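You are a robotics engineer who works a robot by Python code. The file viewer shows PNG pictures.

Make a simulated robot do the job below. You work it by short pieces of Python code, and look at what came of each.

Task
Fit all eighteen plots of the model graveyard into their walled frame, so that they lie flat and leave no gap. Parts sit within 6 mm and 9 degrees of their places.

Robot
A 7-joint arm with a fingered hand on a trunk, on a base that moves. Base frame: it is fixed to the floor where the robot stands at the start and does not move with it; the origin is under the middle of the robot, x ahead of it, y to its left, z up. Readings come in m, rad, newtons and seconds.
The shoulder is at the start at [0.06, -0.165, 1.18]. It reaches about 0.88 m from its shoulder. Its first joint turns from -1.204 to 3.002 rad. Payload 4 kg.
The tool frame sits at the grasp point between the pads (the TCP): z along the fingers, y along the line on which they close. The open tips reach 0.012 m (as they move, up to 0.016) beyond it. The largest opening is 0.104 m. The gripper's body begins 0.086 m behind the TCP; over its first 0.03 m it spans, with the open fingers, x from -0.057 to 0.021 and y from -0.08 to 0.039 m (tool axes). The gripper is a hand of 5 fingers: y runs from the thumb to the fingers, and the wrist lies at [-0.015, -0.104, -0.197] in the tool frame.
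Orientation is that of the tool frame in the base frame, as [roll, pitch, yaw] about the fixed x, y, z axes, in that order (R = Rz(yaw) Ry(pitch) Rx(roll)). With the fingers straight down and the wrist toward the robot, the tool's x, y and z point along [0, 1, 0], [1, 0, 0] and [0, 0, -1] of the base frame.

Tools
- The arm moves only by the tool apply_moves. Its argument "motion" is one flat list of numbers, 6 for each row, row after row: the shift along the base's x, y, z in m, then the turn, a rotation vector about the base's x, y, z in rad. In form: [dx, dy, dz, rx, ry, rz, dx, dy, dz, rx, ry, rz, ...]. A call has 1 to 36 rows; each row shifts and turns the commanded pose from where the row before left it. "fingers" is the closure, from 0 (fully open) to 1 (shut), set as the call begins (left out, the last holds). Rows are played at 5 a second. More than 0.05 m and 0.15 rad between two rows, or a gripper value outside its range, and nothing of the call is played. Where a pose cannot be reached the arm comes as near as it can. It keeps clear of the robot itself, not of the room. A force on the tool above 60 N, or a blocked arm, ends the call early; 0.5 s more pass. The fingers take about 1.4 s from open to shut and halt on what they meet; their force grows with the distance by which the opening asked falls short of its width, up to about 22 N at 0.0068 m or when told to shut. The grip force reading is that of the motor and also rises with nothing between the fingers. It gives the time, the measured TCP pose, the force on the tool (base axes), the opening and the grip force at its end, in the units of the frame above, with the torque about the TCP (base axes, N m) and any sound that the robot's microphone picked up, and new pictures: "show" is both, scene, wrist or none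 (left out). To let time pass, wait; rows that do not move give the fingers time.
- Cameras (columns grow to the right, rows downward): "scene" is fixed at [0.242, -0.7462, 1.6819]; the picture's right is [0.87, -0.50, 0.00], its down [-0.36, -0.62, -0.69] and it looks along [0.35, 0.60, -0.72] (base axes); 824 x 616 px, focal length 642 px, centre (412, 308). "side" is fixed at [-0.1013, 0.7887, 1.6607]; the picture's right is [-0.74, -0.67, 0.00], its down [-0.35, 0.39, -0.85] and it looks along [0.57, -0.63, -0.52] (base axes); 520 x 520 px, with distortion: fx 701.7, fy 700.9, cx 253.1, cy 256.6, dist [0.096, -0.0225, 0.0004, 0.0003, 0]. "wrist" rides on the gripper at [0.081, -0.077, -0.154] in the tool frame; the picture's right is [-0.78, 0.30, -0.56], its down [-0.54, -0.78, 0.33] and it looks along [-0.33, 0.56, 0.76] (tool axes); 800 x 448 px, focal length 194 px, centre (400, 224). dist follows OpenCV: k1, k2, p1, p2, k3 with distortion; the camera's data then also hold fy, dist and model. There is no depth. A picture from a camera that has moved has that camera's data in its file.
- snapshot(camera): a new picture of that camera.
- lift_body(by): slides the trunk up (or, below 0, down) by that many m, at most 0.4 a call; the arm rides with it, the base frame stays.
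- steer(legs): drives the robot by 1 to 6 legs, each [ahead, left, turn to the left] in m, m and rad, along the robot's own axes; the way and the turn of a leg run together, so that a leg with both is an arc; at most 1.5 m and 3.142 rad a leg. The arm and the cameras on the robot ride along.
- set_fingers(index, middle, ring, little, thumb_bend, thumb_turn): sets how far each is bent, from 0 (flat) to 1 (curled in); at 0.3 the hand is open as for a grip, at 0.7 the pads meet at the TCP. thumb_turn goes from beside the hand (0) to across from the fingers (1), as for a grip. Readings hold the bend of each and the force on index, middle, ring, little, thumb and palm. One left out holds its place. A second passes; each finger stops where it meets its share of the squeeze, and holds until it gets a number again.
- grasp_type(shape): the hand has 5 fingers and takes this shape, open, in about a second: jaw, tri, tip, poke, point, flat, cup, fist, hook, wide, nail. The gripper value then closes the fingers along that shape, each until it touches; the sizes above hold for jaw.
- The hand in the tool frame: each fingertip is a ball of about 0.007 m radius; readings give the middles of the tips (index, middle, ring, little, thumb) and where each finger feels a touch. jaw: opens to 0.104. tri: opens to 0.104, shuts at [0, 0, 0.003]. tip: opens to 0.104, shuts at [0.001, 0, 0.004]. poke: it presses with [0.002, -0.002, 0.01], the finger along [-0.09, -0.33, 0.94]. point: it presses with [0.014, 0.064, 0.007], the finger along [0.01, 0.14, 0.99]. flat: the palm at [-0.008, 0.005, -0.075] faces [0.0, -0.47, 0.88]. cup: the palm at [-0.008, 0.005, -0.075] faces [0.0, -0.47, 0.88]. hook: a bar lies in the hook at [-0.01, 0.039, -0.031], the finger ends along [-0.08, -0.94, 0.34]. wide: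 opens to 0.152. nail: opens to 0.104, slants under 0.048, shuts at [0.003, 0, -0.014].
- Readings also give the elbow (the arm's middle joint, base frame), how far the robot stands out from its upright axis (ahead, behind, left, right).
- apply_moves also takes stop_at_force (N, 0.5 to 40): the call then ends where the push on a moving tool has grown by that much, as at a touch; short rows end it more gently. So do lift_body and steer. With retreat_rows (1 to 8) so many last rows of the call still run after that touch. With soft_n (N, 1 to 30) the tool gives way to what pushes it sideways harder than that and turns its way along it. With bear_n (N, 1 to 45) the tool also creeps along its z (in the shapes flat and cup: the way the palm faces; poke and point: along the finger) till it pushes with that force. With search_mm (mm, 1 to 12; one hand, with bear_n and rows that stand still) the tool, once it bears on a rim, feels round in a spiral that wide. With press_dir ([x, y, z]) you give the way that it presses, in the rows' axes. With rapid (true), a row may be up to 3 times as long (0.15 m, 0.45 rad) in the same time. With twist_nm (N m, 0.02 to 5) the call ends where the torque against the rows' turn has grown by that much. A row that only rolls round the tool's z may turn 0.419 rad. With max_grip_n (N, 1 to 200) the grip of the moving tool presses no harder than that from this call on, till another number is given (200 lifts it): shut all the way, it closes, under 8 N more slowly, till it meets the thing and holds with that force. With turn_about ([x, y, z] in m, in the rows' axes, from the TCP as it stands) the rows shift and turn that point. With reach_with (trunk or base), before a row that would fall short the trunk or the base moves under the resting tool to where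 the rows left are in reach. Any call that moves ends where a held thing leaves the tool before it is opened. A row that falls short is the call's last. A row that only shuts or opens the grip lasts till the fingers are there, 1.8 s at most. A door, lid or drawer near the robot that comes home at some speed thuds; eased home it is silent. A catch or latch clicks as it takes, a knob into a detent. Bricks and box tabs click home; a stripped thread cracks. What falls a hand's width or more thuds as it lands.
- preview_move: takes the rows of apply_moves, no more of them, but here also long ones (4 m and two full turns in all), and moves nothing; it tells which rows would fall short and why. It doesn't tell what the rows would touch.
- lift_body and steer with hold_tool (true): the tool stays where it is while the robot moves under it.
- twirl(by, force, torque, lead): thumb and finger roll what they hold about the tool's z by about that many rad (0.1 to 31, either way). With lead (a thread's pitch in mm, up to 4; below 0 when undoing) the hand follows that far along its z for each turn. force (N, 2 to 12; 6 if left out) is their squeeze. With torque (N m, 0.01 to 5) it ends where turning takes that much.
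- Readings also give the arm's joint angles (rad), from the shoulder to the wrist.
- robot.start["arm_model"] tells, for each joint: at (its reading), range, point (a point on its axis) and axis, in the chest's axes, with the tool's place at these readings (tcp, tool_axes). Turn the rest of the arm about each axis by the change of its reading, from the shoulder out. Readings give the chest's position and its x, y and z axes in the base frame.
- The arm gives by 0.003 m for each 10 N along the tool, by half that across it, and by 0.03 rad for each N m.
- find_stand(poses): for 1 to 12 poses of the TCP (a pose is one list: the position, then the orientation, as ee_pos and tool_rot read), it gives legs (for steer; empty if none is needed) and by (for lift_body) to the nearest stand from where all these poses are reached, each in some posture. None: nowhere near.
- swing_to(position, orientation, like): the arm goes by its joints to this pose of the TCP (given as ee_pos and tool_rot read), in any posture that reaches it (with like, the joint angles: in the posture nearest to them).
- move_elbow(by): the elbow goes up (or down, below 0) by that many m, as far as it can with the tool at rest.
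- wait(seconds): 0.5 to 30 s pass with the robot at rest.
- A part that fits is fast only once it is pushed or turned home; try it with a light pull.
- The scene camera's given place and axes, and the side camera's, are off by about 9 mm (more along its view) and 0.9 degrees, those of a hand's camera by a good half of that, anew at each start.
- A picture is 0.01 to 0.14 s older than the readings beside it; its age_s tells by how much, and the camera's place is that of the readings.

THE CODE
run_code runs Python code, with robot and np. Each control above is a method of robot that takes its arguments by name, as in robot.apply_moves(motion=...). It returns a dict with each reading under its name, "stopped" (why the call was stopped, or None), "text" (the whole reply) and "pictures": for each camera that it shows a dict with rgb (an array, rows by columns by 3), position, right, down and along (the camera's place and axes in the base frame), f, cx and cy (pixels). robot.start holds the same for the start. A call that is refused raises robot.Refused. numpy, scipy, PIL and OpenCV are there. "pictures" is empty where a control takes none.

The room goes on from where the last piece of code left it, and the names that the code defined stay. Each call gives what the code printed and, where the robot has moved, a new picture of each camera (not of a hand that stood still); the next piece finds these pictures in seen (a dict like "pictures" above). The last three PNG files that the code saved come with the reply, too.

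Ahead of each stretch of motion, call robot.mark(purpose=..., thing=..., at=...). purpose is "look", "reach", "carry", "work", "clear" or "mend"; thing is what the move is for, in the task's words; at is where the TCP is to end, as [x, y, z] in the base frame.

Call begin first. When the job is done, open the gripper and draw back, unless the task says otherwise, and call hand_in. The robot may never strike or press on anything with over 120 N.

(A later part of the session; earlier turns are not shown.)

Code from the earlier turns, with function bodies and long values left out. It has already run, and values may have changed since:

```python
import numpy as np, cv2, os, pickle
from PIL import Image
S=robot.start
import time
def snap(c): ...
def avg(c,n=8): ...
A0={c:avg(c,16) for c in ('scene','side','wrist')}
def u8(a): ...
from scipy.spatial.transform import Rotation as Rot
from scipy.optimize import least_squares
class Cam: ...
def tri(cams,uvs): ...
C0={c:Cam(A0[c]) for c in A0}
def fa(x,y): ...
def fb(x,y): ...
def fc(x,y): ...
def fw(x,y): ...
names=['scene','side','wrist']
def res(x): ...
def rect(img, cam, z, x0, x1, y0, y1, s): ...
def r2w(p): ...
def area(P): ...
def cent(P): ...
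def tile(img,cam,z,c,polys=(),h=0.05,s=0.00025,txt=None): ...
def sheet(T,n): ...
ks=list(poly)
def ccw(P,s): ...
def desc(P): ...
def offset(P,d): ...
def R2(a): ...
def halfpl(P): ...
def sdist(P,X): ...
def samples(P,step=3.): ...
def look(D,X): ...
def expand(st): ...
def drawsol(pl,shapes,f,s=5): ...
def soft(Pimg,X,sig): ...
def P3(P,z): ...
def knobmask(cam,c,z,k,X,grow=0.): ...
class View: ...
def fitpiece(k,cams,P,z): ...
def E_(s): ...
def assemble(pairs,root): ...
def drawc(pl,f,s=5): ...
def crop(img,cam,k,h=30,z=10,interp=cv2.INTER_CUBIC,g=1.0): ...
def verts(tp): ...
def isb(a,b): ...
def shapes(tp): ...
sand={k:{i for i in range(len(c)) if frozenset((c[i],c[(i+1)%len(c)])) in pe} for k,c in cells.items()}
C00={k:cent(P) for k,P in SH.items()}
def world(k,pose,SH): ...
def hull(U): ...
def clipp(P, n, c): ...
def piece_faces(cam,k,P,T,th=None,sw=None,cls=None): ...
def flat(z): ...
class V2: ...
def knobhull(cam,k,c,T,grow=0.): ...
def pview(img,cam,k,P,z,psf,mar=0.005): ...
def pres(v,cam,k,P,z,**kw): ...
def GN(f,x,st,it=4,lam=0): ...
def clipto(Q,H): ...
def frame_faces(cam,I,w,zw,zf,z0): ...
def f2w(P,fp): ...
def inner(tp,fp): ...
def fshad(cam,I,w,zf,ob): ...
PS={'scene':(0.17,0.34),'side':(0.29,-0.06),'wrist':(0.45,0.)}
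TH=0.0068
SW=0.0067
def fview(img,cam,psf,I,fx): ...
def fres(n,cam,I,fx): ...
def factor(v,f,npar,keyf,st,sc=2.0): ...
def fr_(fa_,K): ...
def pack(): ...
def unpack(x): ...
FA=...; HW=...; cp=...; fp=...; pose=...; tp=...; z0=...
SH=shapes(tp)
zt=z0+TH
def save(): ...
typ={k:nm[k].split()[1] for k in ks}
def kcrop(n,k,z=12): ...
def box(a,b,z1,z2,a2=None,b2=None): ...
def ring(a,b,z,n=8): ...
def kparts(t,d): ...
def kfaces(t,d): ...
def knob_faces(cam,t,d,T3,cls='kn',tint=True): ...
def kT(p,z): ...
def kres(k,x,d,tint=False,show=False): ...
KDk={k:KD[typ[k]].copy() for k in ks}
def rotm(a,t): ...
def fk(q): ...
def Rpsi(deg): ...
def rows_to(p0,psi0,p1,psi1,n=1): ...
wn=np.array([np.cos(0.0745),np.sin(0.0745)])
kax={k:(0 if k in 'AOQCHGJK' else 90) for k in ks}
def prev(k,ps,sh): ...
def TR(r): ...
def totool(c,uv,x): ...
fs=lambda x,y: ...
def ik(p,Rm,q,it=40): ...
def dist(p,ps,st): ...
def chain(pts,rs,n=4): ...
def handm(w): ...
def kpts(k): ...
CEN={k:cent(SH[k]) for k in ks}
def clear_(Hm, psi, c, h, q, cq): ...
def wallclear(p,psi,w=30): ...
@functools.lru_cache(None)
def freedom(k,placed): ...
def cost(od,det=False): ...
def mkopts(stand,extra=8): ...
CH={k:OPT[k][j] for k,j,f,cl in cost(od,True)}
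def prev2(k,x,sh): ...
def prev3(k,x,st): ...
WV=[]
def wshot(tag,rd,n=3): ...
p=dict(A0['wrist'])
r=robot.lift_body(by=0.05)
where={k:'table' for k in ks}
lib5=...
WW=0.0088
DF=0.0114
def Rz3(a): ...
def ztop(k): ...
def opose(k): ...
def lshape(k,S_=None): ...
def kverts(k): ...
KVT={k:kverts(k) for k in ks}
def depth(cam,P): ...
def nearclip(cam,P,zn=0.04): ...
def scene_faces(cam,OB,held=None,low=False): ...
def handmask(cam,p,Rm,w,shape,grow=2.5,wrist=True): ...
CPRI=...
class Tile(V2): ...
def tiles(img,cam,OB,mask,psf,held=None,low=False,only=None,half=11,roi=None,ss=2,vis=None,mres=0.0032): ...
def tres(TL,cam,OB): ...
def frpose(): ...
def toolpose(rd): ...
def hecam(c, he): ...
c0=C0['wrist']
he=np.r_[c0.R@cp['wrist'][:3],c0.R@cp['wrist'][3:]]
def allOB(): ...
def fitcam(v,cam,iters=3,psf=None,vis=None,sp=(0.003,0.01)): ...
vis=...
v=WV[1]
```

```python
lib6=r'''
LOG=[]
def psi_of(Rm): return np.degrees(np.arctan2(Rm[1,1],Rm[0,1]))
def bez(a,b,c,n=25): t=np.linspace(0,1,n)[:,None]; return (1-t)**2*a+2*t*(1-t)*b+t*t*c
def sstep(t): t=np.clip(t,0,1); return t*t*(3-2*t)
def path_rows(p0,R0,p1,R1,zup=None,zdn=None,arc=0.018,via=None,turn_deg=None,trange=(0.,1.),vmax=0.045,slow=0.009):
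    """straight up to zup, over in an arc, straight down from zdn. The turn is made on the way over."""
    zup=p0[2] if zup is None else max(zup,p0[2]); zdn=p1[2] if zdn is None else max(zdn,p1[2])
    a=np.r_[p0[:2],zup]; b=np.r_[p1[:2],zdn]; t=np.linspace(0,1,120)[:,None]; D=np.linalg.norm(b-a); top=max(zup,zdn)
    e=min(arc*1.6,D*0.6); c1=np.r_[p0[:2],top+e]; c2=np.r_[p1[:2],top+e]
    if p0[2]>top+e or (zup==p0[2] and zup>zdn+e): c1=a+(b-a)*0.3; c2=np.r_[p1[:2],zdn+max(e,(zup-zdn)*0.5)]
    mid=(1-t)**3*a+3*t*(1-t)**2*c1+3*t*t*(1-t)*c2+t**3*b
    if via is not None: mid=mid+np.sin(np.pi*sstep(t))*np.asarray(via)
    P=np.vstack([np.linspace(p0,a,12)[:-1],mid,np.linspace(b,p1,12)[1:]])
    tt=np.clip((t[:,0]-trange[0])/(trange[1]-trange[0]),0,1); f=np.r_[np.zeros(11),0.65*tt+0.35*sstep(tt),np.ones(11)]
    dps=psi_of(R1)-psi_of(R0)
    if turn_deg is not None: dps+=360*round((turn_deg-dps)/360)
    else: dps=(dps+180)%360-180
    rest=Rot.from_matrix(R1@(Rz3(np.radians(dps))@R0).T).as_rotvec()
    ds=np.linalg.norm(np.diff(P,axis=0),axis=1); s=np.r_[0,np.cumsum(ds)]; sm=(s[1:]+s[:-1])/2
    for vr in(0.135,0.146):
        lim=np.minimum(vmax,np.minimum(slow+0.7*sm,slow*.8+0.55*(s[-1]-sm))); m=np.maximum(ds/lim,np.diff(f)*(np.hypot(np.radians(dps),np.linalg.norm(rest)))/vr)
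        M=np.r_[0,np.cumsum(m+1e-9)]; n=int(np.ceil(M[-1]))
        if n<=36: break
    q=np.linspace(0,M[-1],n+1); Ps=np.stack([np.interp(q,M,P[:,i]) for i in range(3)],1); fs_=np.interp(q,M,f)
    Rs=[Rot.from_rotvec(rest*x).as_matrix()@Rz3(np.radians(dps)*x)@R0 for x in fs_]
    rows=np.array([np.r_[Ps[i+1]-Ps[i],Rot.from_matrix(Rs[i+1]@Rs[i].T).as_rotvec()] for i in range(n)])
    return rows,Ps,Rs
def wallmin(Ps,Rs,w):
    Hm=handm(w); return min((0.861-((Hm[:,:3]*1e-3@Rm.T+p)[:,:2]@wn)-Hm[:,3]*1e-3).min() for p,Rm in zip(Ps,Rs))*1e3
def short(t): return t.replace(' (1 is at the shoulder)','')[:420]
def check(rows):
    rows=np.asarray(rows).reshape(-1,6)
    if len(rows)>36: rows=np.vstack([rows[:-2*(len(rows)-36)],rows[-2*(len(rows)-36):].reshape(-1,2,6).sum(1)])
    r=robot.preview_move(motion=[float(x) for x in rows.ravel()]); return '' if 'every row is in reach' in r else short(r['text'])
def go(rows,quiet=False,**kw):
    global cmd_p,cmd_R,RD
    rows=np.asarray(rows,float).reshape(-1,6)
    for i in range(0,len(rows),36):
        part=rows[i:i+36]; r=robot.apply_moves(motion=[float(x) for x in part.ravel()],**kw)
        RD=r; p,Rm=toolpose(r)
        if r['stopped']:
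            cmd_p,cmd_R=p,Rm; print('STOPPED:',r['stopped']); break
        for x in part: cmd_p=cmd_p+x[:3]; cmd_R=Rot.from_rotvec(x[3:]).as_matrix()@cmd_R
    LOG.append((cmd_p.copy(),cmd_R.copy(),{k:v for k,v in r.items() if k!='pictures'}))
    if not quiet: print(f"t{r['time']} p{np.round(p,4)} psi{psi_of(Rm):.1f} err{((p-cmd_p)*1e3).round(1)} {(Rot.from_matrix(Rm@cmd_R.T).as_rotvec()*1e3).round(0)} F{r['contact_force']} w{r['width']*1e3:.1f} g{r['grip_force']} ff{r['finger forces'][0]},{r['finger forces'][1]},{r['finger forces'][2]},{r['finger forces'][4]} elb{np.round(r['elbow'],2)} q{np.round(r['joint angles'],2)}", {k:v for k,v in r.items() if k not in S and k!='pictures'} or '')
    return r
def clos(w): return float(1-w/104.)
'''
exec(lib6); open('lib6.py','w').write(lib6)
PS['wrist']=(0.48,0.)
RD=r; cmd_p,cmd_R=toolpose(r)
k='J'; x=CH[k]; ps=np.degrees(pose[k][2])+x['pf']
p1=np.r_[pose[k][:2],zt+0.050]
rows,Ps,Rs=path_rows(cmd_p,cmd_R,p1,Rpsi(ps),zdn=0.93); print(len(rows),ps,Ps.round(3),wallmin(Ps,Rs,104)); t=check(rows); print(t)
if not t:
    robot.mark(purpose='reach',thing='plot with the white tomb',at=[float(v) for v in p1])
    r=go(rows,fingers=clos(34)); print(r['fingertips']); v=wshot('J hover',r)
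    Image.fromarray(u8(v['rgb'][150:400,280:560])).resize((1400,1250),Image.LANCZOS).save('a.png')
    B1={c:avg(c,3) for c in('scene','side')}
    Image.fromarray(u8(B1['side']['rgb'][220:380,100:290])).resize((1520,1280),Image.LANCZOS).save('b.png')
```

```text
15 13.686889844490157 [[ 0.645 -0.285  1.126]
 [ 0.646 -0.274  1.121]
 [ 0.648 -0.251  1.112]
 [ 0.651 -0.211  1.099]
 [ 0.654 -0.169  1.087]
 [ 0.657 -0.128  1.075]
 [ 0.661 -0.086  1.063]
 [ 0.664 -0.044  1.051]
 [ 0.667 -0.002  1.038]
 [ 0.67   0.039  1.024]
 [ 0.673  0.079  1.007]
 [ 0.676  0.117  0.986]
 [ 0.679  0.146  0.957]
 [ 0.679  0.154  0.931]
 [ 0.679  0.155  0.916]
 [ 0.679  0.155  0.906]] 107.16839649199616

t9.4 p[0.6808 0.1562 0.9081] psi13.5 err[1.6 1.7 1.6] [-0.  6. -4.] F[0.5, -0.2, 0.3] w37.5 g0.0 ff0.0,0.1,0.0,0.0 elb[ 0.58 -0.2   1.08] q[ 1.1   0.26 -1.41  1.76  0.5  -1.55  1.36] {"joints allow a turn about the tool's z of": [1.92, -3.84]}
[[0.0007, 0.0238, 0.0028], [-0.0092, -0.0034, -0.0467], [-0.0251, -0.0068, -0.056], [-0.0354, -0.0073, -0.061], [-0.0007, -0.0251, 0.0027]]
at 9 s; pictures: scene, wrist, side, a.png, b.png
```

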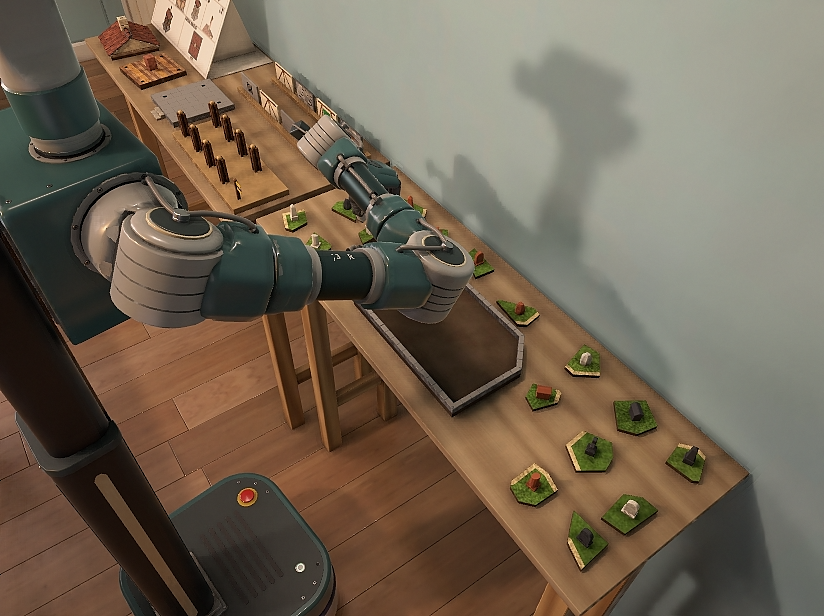

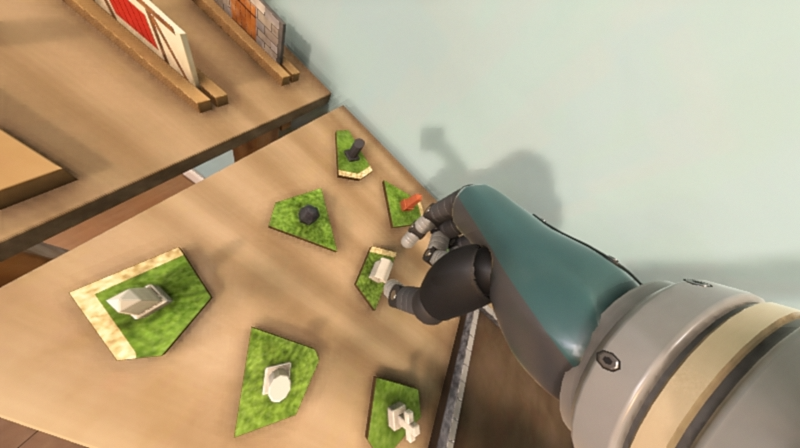

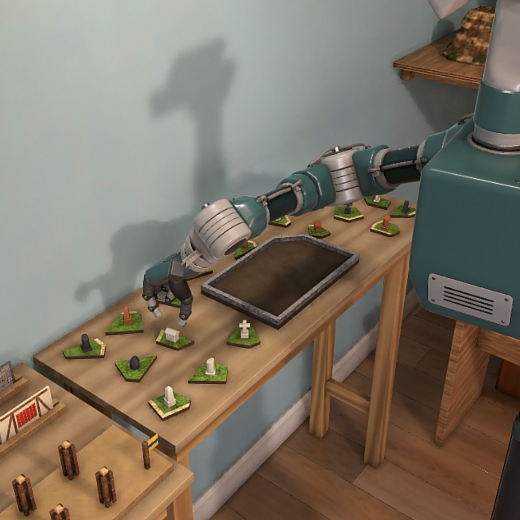

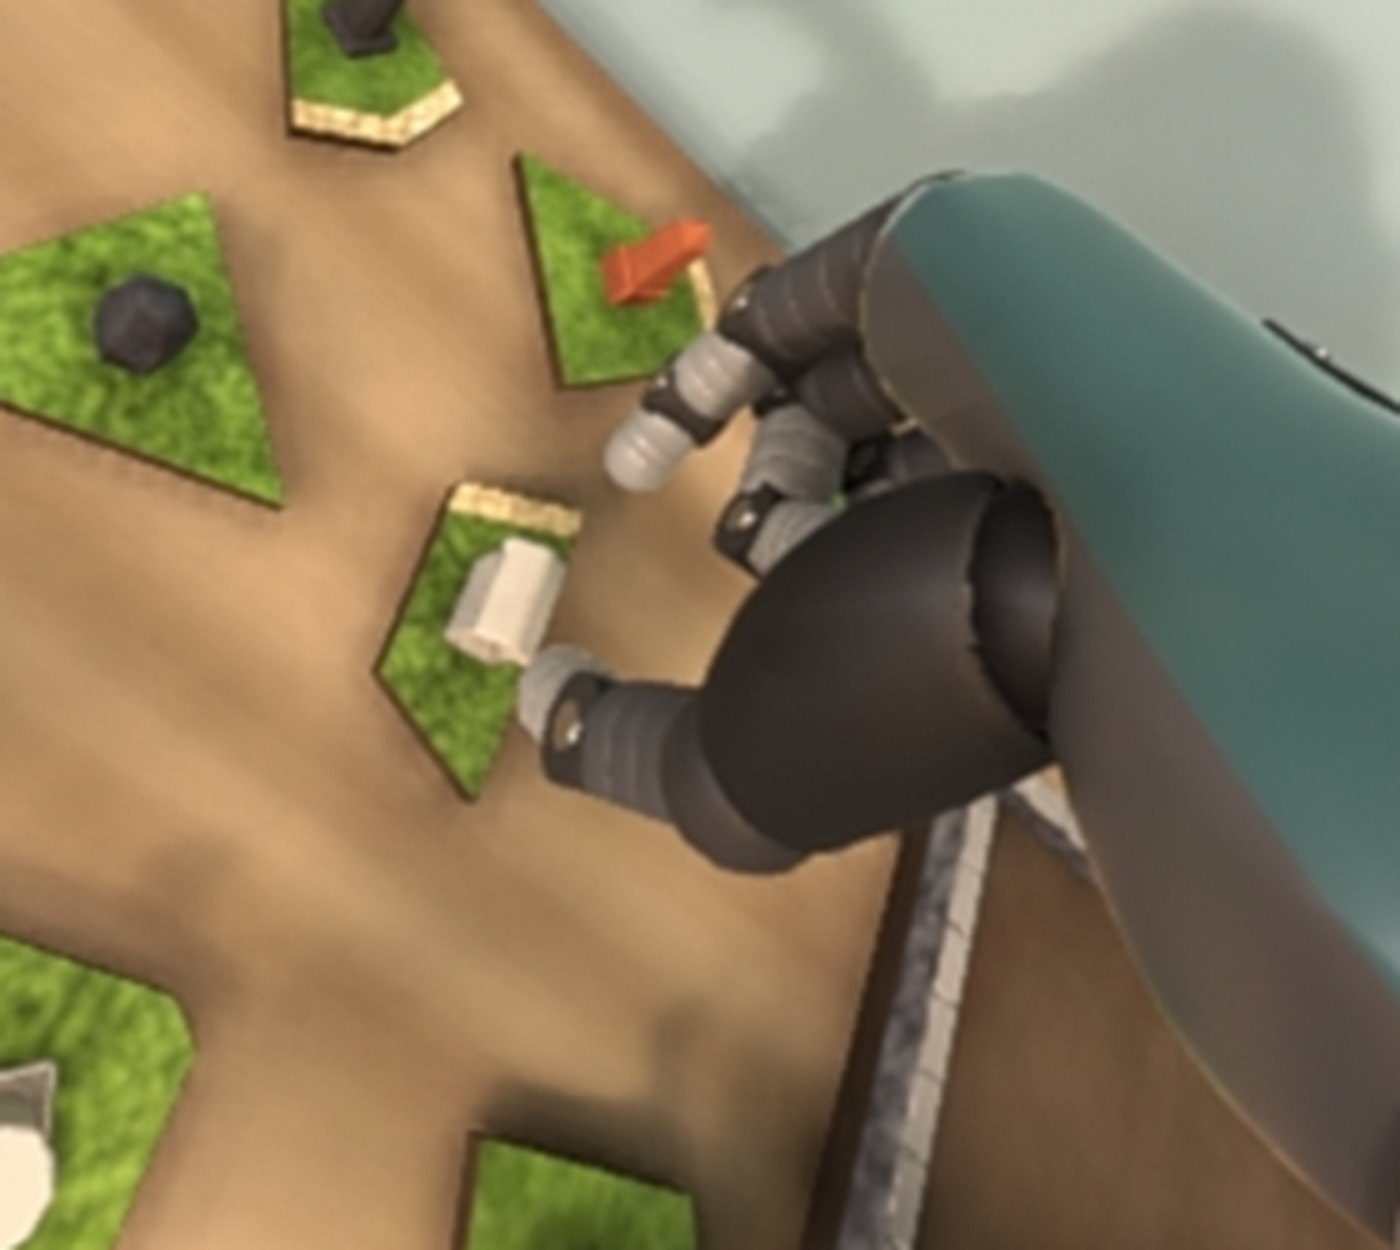

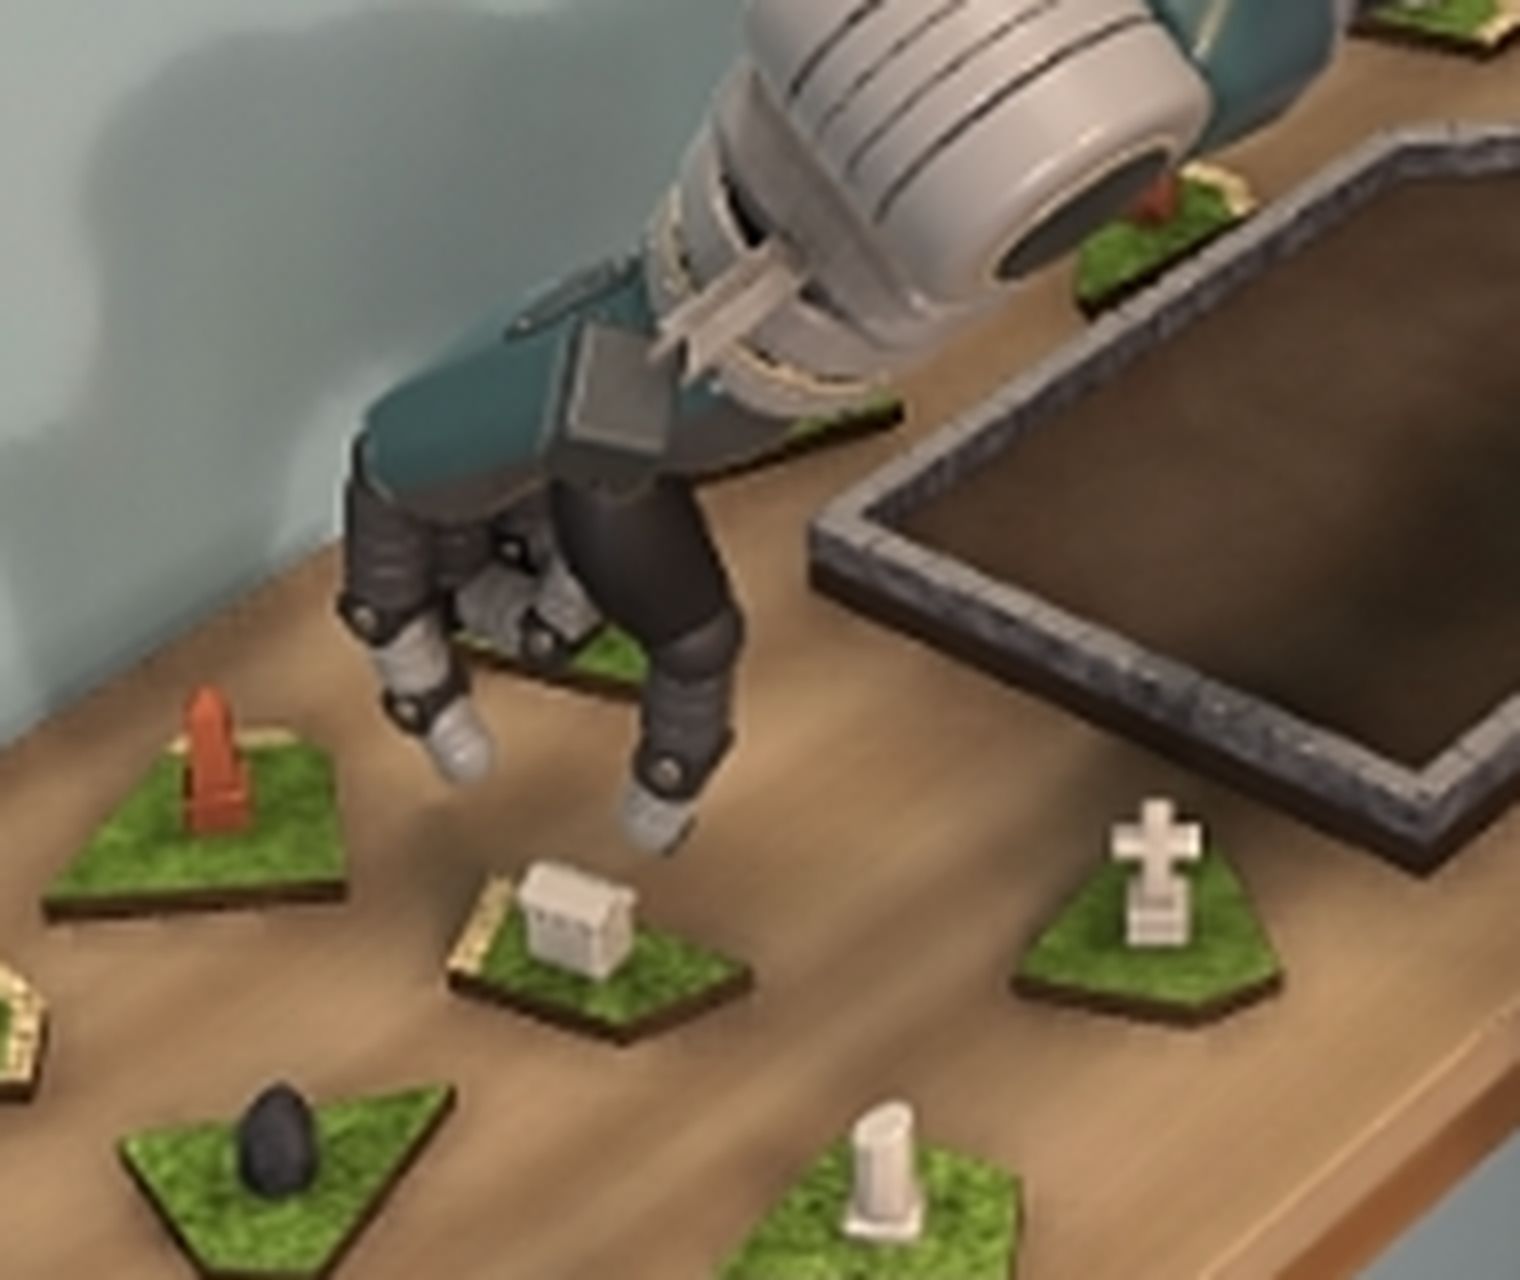

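```python
v=WV[-1]; vis=v['rgb']*0.4
cam,x,TL,o=fitcam(v,hecam(Cam(v),he).pert(np.array([3,-1,-1,3,4,3])*1e-3),4,vis=vis); v['cam']=cam
print(x.round(2),len(TL),np.sqrt(np.mean(o.fun**2)).round(2))
def vcost(v,**kw):
    p_,R_=toolpose(v['rd']); m=handmask(Cam(v),p_,R_,v['rd']['width']*1e3,(448,800))
    TL=tiles(v['rgb'],v['cam'],allOB(),m,PS['wrist'],**kw); return TL
lib7=r'''
def vweights(P,l):
    best=None
    for i in range(len(P)):
        a,b=P[i],P[(i+1)%len(P)]; t=np.clip((l-a)@(b-a)/((b-a)@(b-a)),0,1); d=np.linalg.norm(a+t*(b-a)-l)
        if best is None or d<best[0]: best=(d,i,t)
    w=np.zeros(len(P)); w[best[1]]=1-best[2]; w[(best[1]+1)%len(P)]+=best[2]; return w
def outl(o,S_,tp_):
    if o=='fr': V=verts(tp_); return np.array([V['c%d'%i] for i in range(5)])*1e-3
    return lshape(o,S_)
def compile_tiles(TL):
    from scipy.linalg import block_diag
    ow=[o for f in TL for o in f['own']]; lc=np.array([l for f in TL for l in f['loc']]); u=np.array([f['u'] for f in TL for o in f['own']])
    g={}
    for o in set(ow):
        idx=[i for i,q in enumerate(ow) if q==o]; P=outl(o,SH,tp); g[o]=(idx,np.array([vweights(P,lc[i,:2]) for i in idx]),P)
    return dict(g=g,lc=lc,u=u,U=block_diag(*[f['U'] for f in TL]),mu=np.concatenate([f['mu'] for f in TL]))
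def cres(C,cam,OB,S_=None,tp_=None):
    P=np.empty_like(C['lc'])
    for o,(idx,W,P0) in C['g'].items():
        l=C['lc'][idx]
        if S_ is not None: l=l+np.c_[W@(outl(o,S_,tp_)-P0),np.zeros(len(idx))]
        P[idx]=l@OB[o][0].T+OB[o][1]
    return (cam.proj(P)-C['u']).ravel()@C['U']-C['mu']
def cam_from_tool(p,Rm,HE):
    c=C0['wrist'].copy(); c.pos=p+Rm@HE[0]; c.R=HE[1]@Rm.T; return c
def tool_from_cam(c,HE):
    Rm=c.R.T@HE[1]; return c.pos-Rm@HE[0],Rm
'''
exec(lib7); open('lib7.py','w').write(lib7)
HE0=(np.mean([toolpose(v['rd'])[1].T@(Cam(v).pos-toolpose(v['rd'])[0]) for v in WV],0),Rot.from_matrix([Cam(v).R@toolpose(v['rd'])[1] for v in WV]).mean().as_matrix()); print(HE0)
for v in WV: p_,R_=toolpose(v['rd']); print(v['tag'],R_.T@(Cam(v).pos-p_))
tipobs=[(3,'wrist',np.array([0.0007,0.0243,0.003]),(406.5,241.1),0.7),(3,'wrist',np.array([0.0,-0.0248,0.0027]),(391.5,287.5),1.2),(3,'side',np.array([0.0007,0.0243,0.003]),(157.6,313.9),0.6),(3,'side',np.array([0.0,-0.0248,0.0027]),(181.4,322.3),0.6)]
FA2={k:f for k,f in FA.items() if k[0]!='wrist'}
hx=np.zeros(6)
def mkHE(h): return (HE0[0]+h[:3]*1e-3,HE0[1]@Rot.from_rotvec(h[3:]*1e-3).as_matrix())
for rnd in range(2):
    t0=time.time(); CT=[compile_tiles(vcost(v)) for v in WV]; x0=np.r_[pack()[:-6],hx,np.zeros(6*len(WV))]; n0=len(x0)-6*len(WV)
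    def R(x,det=False):
        tp_,po,fp_,z0_,hw,cp_=unpack(x[:n0]); S_=shapes(tp_); cs={n:C0[n].pert(cp_[n]) for n in names[:2]}; r={}; H=mkHE(x[n0-6:n0])
        for (n,k),f in FA2.items():
            r[n+k]=fr_(f,cs[n].proj(P3(inner(tp_,fp_),z0_+hw) if k=='fr' else P3(world(k,po[k],S_),z0_+TH)))
        OB={k:(rotm([0,0,1],po[k][2]),np.r_[po[k][:2],z0_+TH]) for k in ks}; OB['fr']=(rotm([0,0,1],fp_[2]),np.r_[fp_[:2],z0_+hw]); tl=[]
        for i,(v,C) in enumerate(zip(WV,CT)):
            c=v['cam'].pert(x[n0+6*i:n0+6*i+6]*1e-3); r['v%d'%i]=cres(C,c,OB,S_,tp_)*0.7
            p,Rm=tool_from_cam(c,H); p_,R_=toolpose(v['rd']); r['t%d'%i]=np.r_[(p-p_)/0.0008,Rot.from_matrix(Rm@R_.T).as_rotvec()/0.0025]; tl.append((p,Rm,c))
        r['tips']=np.concatenate([((tl[i][2] if n=='wrist' else cs[n]).proj(tl[i][0]+tl[i][1]@P)-uv)/s for i,n,P,uv,s in tipobs])
        if det: return r
        pr=[cp_[n]/(np.r_[[.0055]*3,[.009]*3]) for n in names[:2]]+[x[n0-6:n0]/np.r_[3,3,3,5,5,5]]
        return np.concatenate(list(r.values())+pr+[(x[:60]-x0[:60])/2.,[(tp_[4]-tp_[5])/0.3]])
    o=least_squares(R,x0,loss='soft_l1',f_scale=2,max_nfev=8); tpo=tp
    tp,pose,fp,z0,HW,cp_=unpack(o.x[:n0]); cp['scene'],cp['side']=cp_['scene'],cp_['side']; hx=o.x[n0-6:n0]; det=R(o.x,True)
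    for i,v in enumerate(WV): v['cam']=v['cam'].pert(o.x[n0+6*i:n0+6*i+6]*1e-3)
    SH=shapes(tp); zt=z0+TH; print(rnd,o.cost,len(o.fun),tp[:6].round(2),fp,z0,HW,hx.round(2),np.abs(tp-tpo).max(),time.time()-t0)
HE=mkHE(hx); CC={n:C0[n].pert(cp[n]) for n in names[:2]}
print({k:(r.round(1) if k[0]=='t' else round(float(np.sqrt(np.mean(r**2))),2)) for k,r in det.items() if k[0] in 'tv'})
cov=np.linalg.inv(o.jac.T@o.jac); sd=np.sqrt(np.diag(cov)); print('sd z0,HW',sd[117:119],'he',sd[n0-6:n0],'tp',sd[:6])
vis=v['rgb']*0.4; vcost(v,vis=vis)
Image.fromarray(u8(np.vstack([v['rgb'][90:,:520],vis[90:,:520]]))).resize((1300,1790),Image.LANCZOS).save('a.png')
```

```text
[-0.62  2.66 -0.5  -6.35 -4.55  2.07] 71 1.49
(array([ 0.08132937, -0.07910681, -0.15444547]), array([[-0.77628055,  0.29509132, -0.55705441],
       [-0.53434048, -0.77687232,  0.33309105],
       [-0.33446788,  0.55622883,  0.76075011]]))
start [ 0.08132575 -0.07932984 -0.15461151]
stand [ 0.08156765 -0.07801656 -0.15505092]
stand2 [ 0.08170201 -0.07819297 -0.15455009]
J hover [ 0.0807221  -0.08088787 -0.15356938]
0 326.3818315232346 1059 [172.48 274.18  45.84  46.24   0.68   0.69] [ 0.56960407 -0.00688815  0.0765189 ] 0.85057062893787 0.02183889875257899 [-3.72  3.04  3.75 -5.12  2.58  5.25] 0.5751327063076417 26.126129627227783
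1 328.5982926126188 1054 [172.2  273.73  45.77  46.17   0.67   0.71] [ 0.56777307 -0.00208485  0.07654803] 0.8539079106348054 0.02180561540330934 [ 1.14  1.87 -0.1  -5.28  2.92  5.64] 0.5297031021171392 25.08762550354004
{'v0': 0.63, 't0': array([-2.6, -0.7, -0.1,  0.7,  0.4, -0.9]), 'v1': 0.67, 't1': array([ 1. ,  0.4, -0.3,  0.5,  0.8,  0.1]), 'v2': 0.61, 't2': array([ 1.2, -0. ,  0.1,  0.2,  0.8,  0. ]), 'v3': 1.08, 't3': array([-0.3, -0.1,  0.1, -2.9, -3. ,  1.2]), 'tips': array([-1.8, -2. , -0.8, -2.6,  3.2, -0.3,  2.2, -1.7])}
sd z0,HW [1.68101829 0.06180125] he [1.23571048 1.22483425 1.53887642 1.55264626 1.44225198 2.10844581] tp [0.23711732 0.36026623 0.1401924  0.13301604 0.03462162 0.10060596]
at 9 s; pictures: a.png
```

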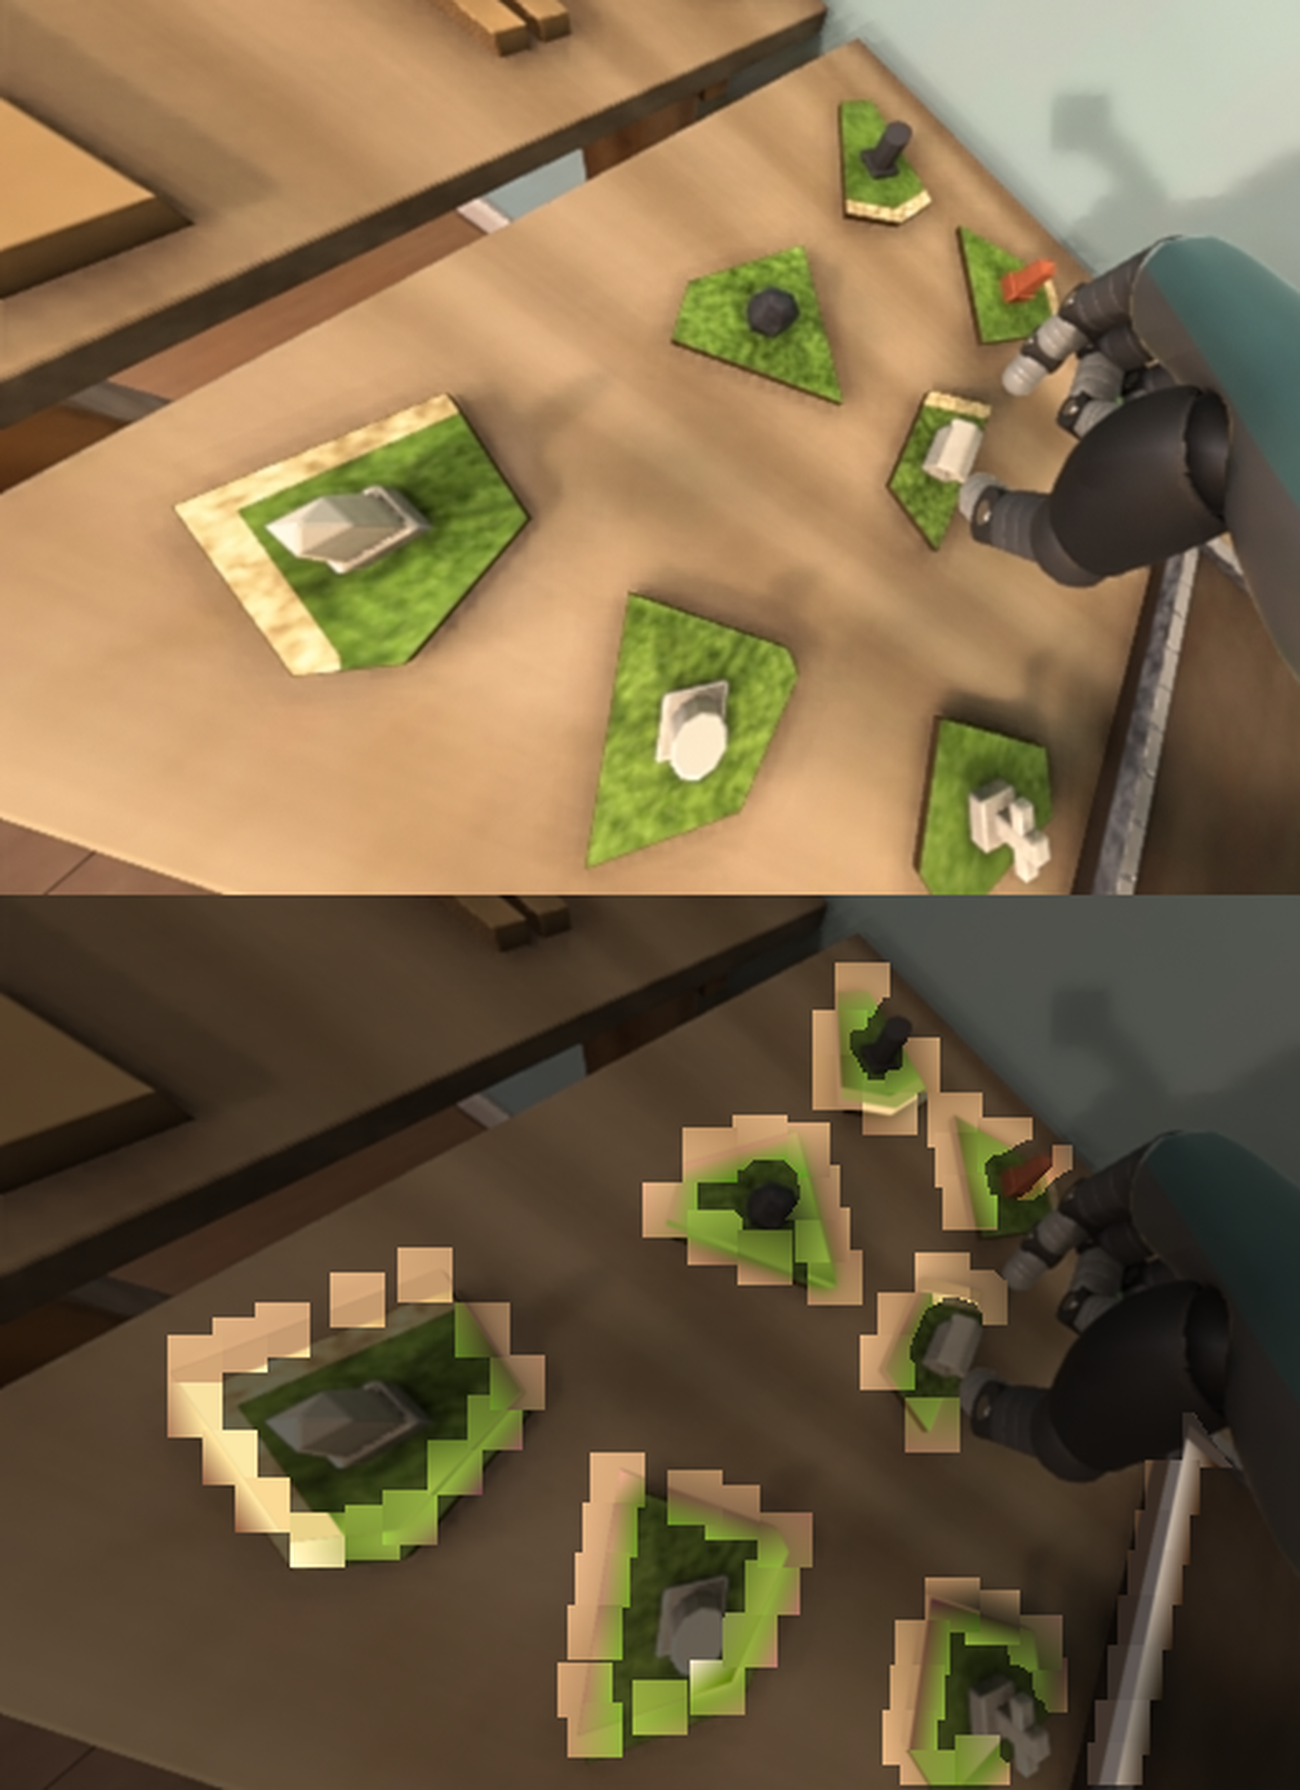

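```python
lib8=r'''
def chan(img):
    a=cv2.GaussianBlur(np.asarray(img,np.float32),(0,0),0.8)+1; R_,G_,B_=a[...,0],a[...,1],a[...,2]
    g=np.clip(((G_-R_)/G_+0.08)/0.2,0,1)*np.clip(((G_-B_)/G_-0.2)/0.15,0,1)
    gy=np.clip((0.30-(a.max(-1)-a.min(-1))/a.max(-1))/0.12,0,1)*np.clip((a.max(-1)-70)/40,0,1)
    return np.stack([g,gy],-1)
def rmask(cam,OB,held,shape,low=False):
    F,edges,kn,shad=scene_faces(cam,OB,held,low); m=np.zeros(shape+(3,),np.uint8)
    for o,c,q in F: cv2.fillConvexPoly(m,np.clip(q*16,-1e6,1e6).round().astype(np.int32),(255,0,255) if c[0]=='g' else (0,255,255) if c=='wall' else (0,0,255 if c!='floor' else 0),cv2.LINE_AA,4)
    return m.astype(np.float32)/255,kn
def coarse(img,mask,model,x,sp,held=None,sigs=(5,5,3,2),step=0.7,low=False):
    ob=chan(img); x=np.array(x,float); n=len(x)
    for sg in sigs:
        m0,kn=rmask(*model(x),held,img.shape[:2],low); km=np.zeros(img.shape[:2],np.uint8)
        for q in kn: cv2.fillConvexPoly(km,np.clip(q*16,-1e6,1e6).round().astype(np.int32),1,shift=4)
        ok=(~mask)&(cv2.dilate(km,np.ones((int(sg*2+1),)*2,np.uint8))==0)
        W=np.stack([ok,ok&(cv2.dilate((m0[...,1]>0.5).astype(np.uint8),np.ones((int(sg*3+1),)*2,np.uint8))>0)],-1).astype(np.float32)*np.float32([1,0.6])
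        bl=lambda a:cv2.GaussianBlur(cv2.resize(a*W,None,fx=.5,fy=.5,interpolation=cv2.INTER_AREA),(0,0),sg/2).ravel()
        r=bl(m0[...,:2]-ob); J=np.stack([bl(rmask(*model(x+np.eye(n)[j]*step*sg/2),held,img.shape[:2],low)[0][...,:2]-rmask(*model(x-np.eye(n)[j]*step*sg/2),held,img.shape[:2],low)[0][...,:2])/(step*sg) for j in range(n)],1).astype(float)
        s2=0.25**2*sg; x=x-np.linalg.solve(J.T@J/s2+np.diag(1/sp**2),J.T@r/s2+x/sp**2)
    return x
def camd(cam0,piv,x):   # shift (mm) and turn (mm at 0.2 m) about a pivot
    Rm=Rot.from_rotvec(x[3:6]/200).as_matrix(); c=cam0.copy(); c.pos=piv+Rm@(cam0.pos-piv)+x[:3]*1e-3; c.R=cam0.R@Rm.T; return c
def hmask(v):
    p_,R_=toolpose(v['rd']); return handmask(cam_from_tool(p_,R_,HE),p_,R_,max(v['rd']['width']*1e3-2,4),(448,800))
'''
exec(lib8); open('lib8.py','w').write(lib8)
st=pickle.load(open('state.pkl','rb')); tp,fp,z0,HW,cp=st['tp'],st['fp'],st['z0'],st['HW'],st['cp']; SH=shapes(tp); zt=z0+TH
pose={k:np.r_[st['pose'][k][:2]+R2(st['pose'][k][2])@(C00[k]-st['C00'][k])*1e-3,st['pose'][k][2]] for k in ks}
HE=HE0
for v in WV:
    t0=time.time(); p_,R_=toolpose(v['rd']); c0=cam_from_tool(p_,R_,HE); OB=allOB()
    x=coarse(v['rgb'],hmask(v),lambda x:(camd(c0,p_,x),OB),np.zeros(6),np.array([6,6,6,3,3,3.]),sigs=(7,5,5,3,2)); c1=camd(c0,p_,x)
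    cam,x2,TL,o=fitcam(v,c1,2); v['cam']=cam; print(v['tag'],x.round(1),x2.round(1),np.sqrt(np.mean(o.fun**2)).round(2),np.mean([f['rms'] for f in TL]).round(2),round(time.time()-t0,1))
vis=v['rgb']*0.4; vcost(v,vis=vis)
Image.fromarray(u8(np.vstack([v['rgb'][90:,:520],vis[90:,:520]]))).resize((1300,1790),Image.LANCZOS).save('a.png')
```

```text
start [ 0.  -5.1  0.3 -1.2  2.1  0.5] [ 0.2 -2.3 -3.3  5.1 -3.4  2.1] 0.99 6.45 4.6
stand [ 3.5 -3.5 -2.  -1.4  2.   1. ] [ 0.6 -2.2 -1.4  4.6 -0.8  1.6] 1.13 6.19 6.0
stand2 [ 1.7 -4.6 -3.1 -0.8  0.5  0.8] [ 3.5 -1.   0.4  1.1  5.8  2.1] 1.08 5.8 5.5
J hover [ 4.9  1.3 -5.3 -2.5  0.8  0.3] [-0.1 -1.2 -0.7  4.9 -1.4  1.7] 1.58 6.94 4.1
at 9 s; pictures: a.png
```

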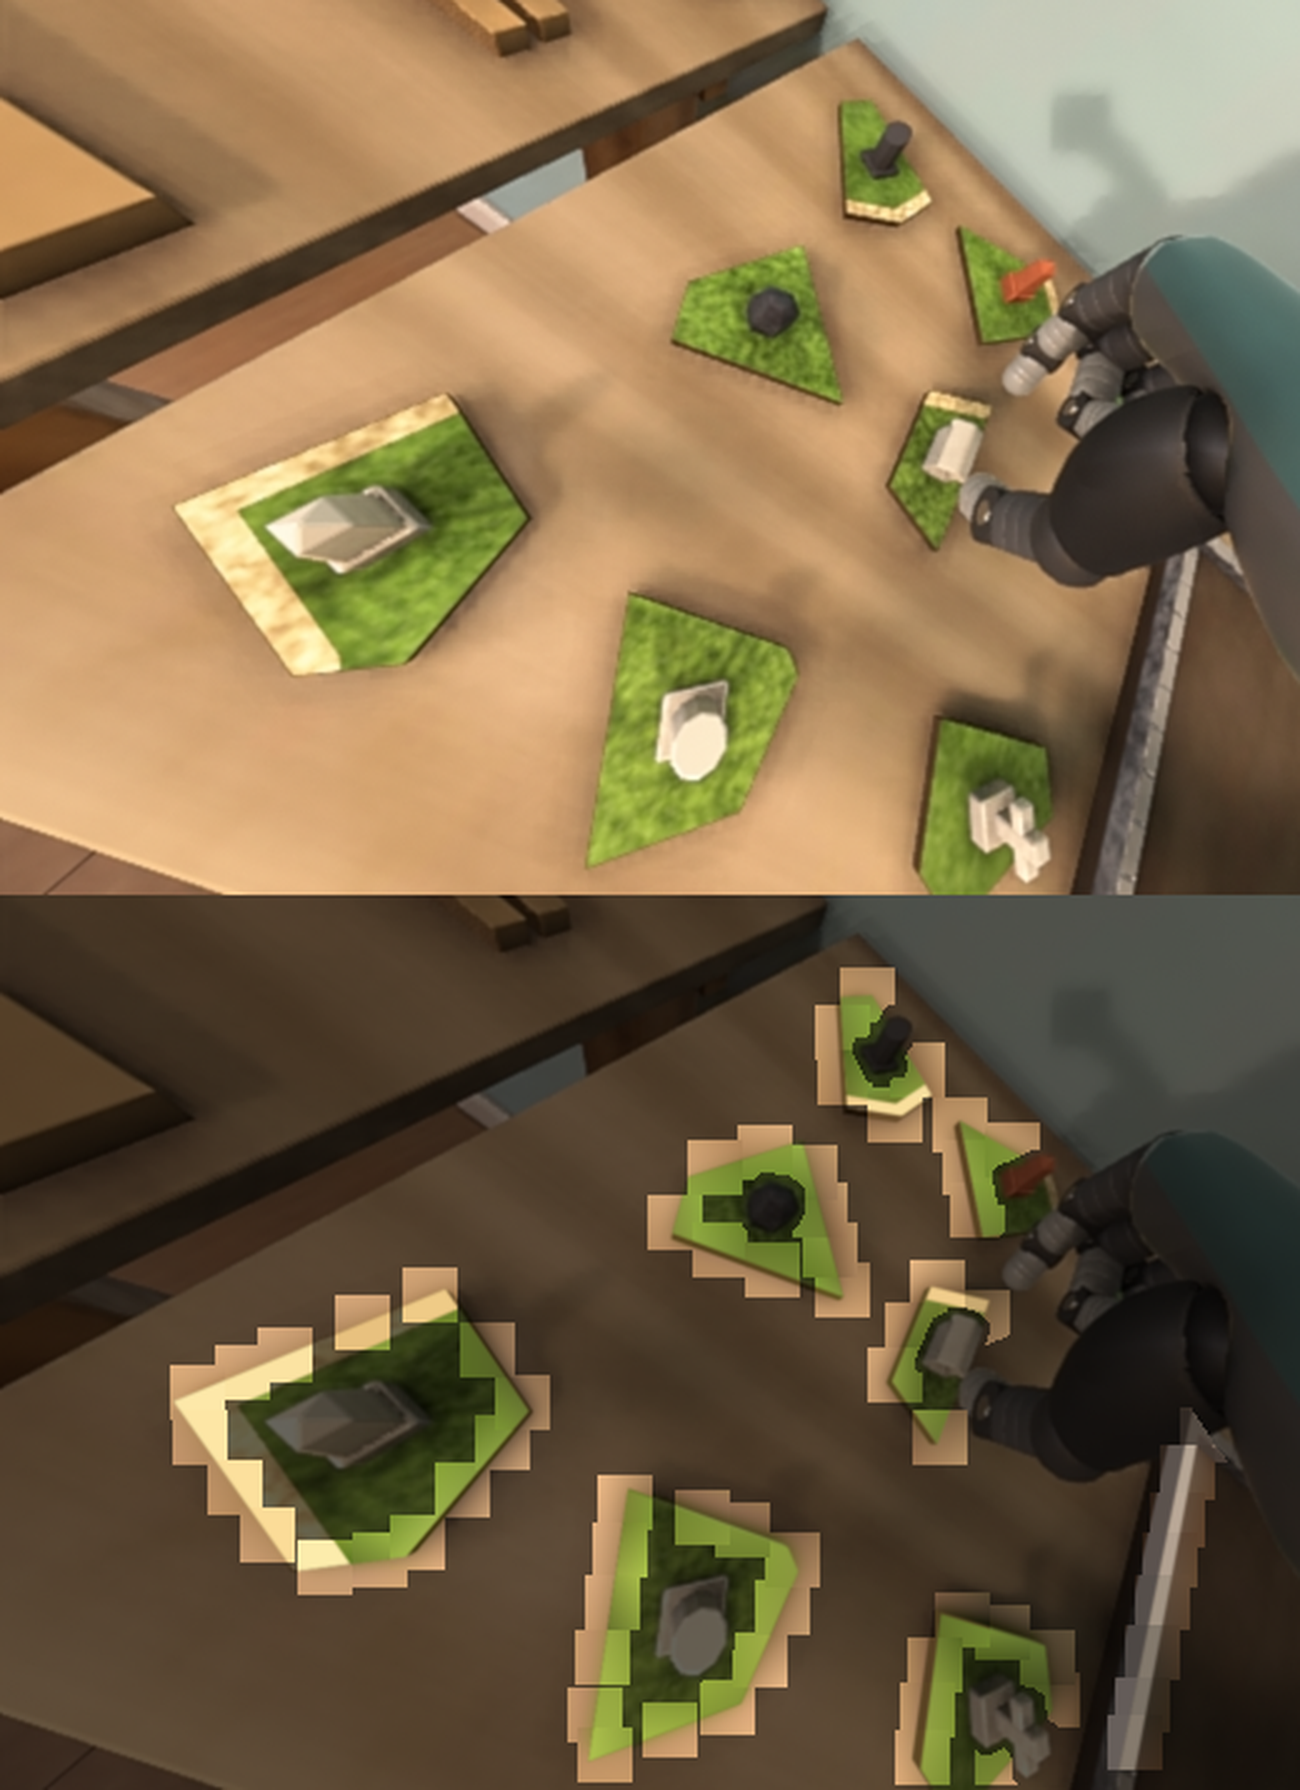

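```python
def BA(rounds=2,VS=None):
    global tp,pose,fp,z0,HW,hx,SH,zt,HE,CC
    VS=VS or WV
    for rnd in range(rounds):
        t0=time.time(); CT=[compile_tiles(tiles(v['rgb'],v['cam'],allOB(),hmask(v),PS['wrist'])) for v in VS]; x0=np.r_[pack()[:-6],hx,np.zeros(6*len(VS))]; n0=len(x0)-6*len(VS)
        def R(x,det=False):
            tp_,po,fp_,z0_,hw,cp_=unpack(x[:n0]); S_=shapes(tp_); cs={n:C0[n].pert(cp_[n]) for n in names[:2]}; r={}; H=mkHE(x[n0-6:n0])
            for (n,k),f in FA2.items():
                r[n+k]=fr_(f,cs[n].proj(P3(inner(tp_,fp_),z0_+hw) if k=='fr' else P3(world(k,po[k],S_),z0_+TH)))
            OB={k:(rotm([0,0,1],po[k][2]),np.r_[po[k][:2],z0_+TH]) for k in ks}; OB['fr']=(rotm([0,0,1],fp_[2]),np.r_[fp_[:2],z0_+hw]); tl=[]
            for i,(v,C) in enumerate(zip(VS,CT)):
                c=v['cam'].pert(x[n0+6*i:n0+6*i+6]*1e-3); r['v%d'%i]=cres(C,c,OB,S_,tp_)*0.7
                p,Rm=tool_from_cam(c,H); p_,R_=toolpose(v['rd']); r['t%d'%i]=np.r_[(p-p_)/0.0015,Rot.from_matrix(Rm@R_.T).as_rotvec()/0.004]; tl.append((p,Rm,c))
            r['tips']=np.concatenate([((tl[i][2] if n=='wrist' else cs[n]).proj(tl[i][0]+tl[i][1]@P)-uv)/s for i,n,P,uv,s in tipobs])
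            if det: return r
            pr=[cp_[n]/(np.r_[[.0055]*3,[.009]*3]) for n in names[:2]]+[x[n0-6:n0]/np.r_[3,3,3,5,5,5]]
            return np.concatenate(list(r.values())+pr+[(x[:60]-x0[:60])/2.,[(tp_[4]-tp_[5])/0.3]])
        o=least_squares(R,x0,loss='soft_l1',f_scale=2,max_nfev=8); tpo=tp
        tp,pose,fp,z0,HW,cp_=unpack(o.x[:n0]); cp['scene'],cp['side']=cp_['scene'],cp_['side']; hx=o.x[n0-6:n0]; det=R(o.x,True)
        for i,v in enumerate(VS): v['cam']=v['cam'].pert(o.x[n0+6*i:n0+6*i+6]*1e-3)
        SH=shapes(tp); zt=z0+TH; HE=mkHE(hx); print(rnd,round(o.cost),len(o.fun),tp[:6].round(2),fp,z0,HW,hx.round(2),np.abs(tp-tpo).max().round(2),round(time.time()-t0))
    CC={n:C0[n].pert(cp[n]) for n in names[:2]}
    print({k:(r.round(1) if k[0]=='t' else round(float(np.sqrt(np.mean(r**2))),2)) for k,r in det.items() if k[0] in 'tv'})
hx=np.zeros(6); BA(2)
v=WV[-1]
def sc(): 
    TL=tiles(v['rgb'],v['cam'],allOB(),hmask(v),PS['wrist']); return np.mean([f['rms'] for f in TL if f['own']!=['fr']]).round(3),np.mean([f['rms'] for f in TL if f['own']==['fr']]).round(3)
for nme,vals in(('TH',(.0058,.0068,.0078)),('SW',(.0062,.0067,.0072)),('WW',(.0083,.0088,.0093)),('DF',(.0104,.0114,.0124))):
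    keep=globals()[nme]; zk=z0; hk=HW; out=[]
    for a in vals:
        globals()[nme]=a
        if nme=='TH': z0=zt-a; HW=zk+hk-z0
        out.append(sc())
    globals()[nme]=keep; z0=zk; HW=hk; print(nme,vals,[(float(a),float(b)) for a,b in out])
p,Rm=tool_from_cam(v['cam'],HE); print(p,Rot.from_matrix(Rm@Rpsi(psi_of(Rm)).T).as_rotvec(),psi_of(Rm),pose['J'],zt)
```

```text
0 284 1060 [172.38 274.09  45.81  46.22   0.65   0.73] [ 0.56939776 -0.00190776  0.08104594] 0.8504411696379267 0.021867611740289495 [ 0.89  4.89  3.23 -6.29  1.74  8.16] 1.0 24
1 304 1055 [172.08 273.59  45.73  46.14   0.62   0.77] [ 0.56949746 -0.00315004  0.07948882] 0.8507303642700468 0.021856962817088977 [ 0.65  5.1   3.62 -6.18  1.67  6.72] 0.69 24
{'v0': 0.62, 't0': array([-1.6, -1.2,  0.4,  0.1,  0.1, -0.1]), 'v1': 0.66, 't1': array([ 0.2, -0.5,  0.3, -0. ,  0.4,  0.5]), 'v2': 0.61, 't2': array([ 0.5, -0.8,  0.4, -0.1,  0.5,  0.5]), 'v3': 0.84, 't3': array([ 0.4,  2.4, -1.4, -0.5, -0.2, -0.1]), 'tips': array([-0.1,  0. , -0. , -0.2,  0.2,  0.9, -0.9, -0.4])}
TH (0.0058, 0.0068, 0.0078) [(6.297, 6.716), (6.32, 6.716), (6.468, 6.714)]
SW (0.0062, 0.0067, 0.0072) [(6.363, 6.716), (6.32, 6.716), (6.409, 6.716)]
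WW (0.0083, 0.0088, 0.0093) [(6.321, 6.968), (6.32, 6.716), (6.323, 6.88)]
DF (0.0104, 0.0114, 0.0124) [(6.319, 6.668), (6.32, 6.716), (6.32, 6.864)]
[0.68141955 0.15974941 0.9060577 ] [-0.00251519  0.00475509  0.00000349] 13.446473084740902 [0.67891589 0.15804459 0.24110277] 0.8575303642700468
at 9 s; pictures: none, as the robot has not moved
```

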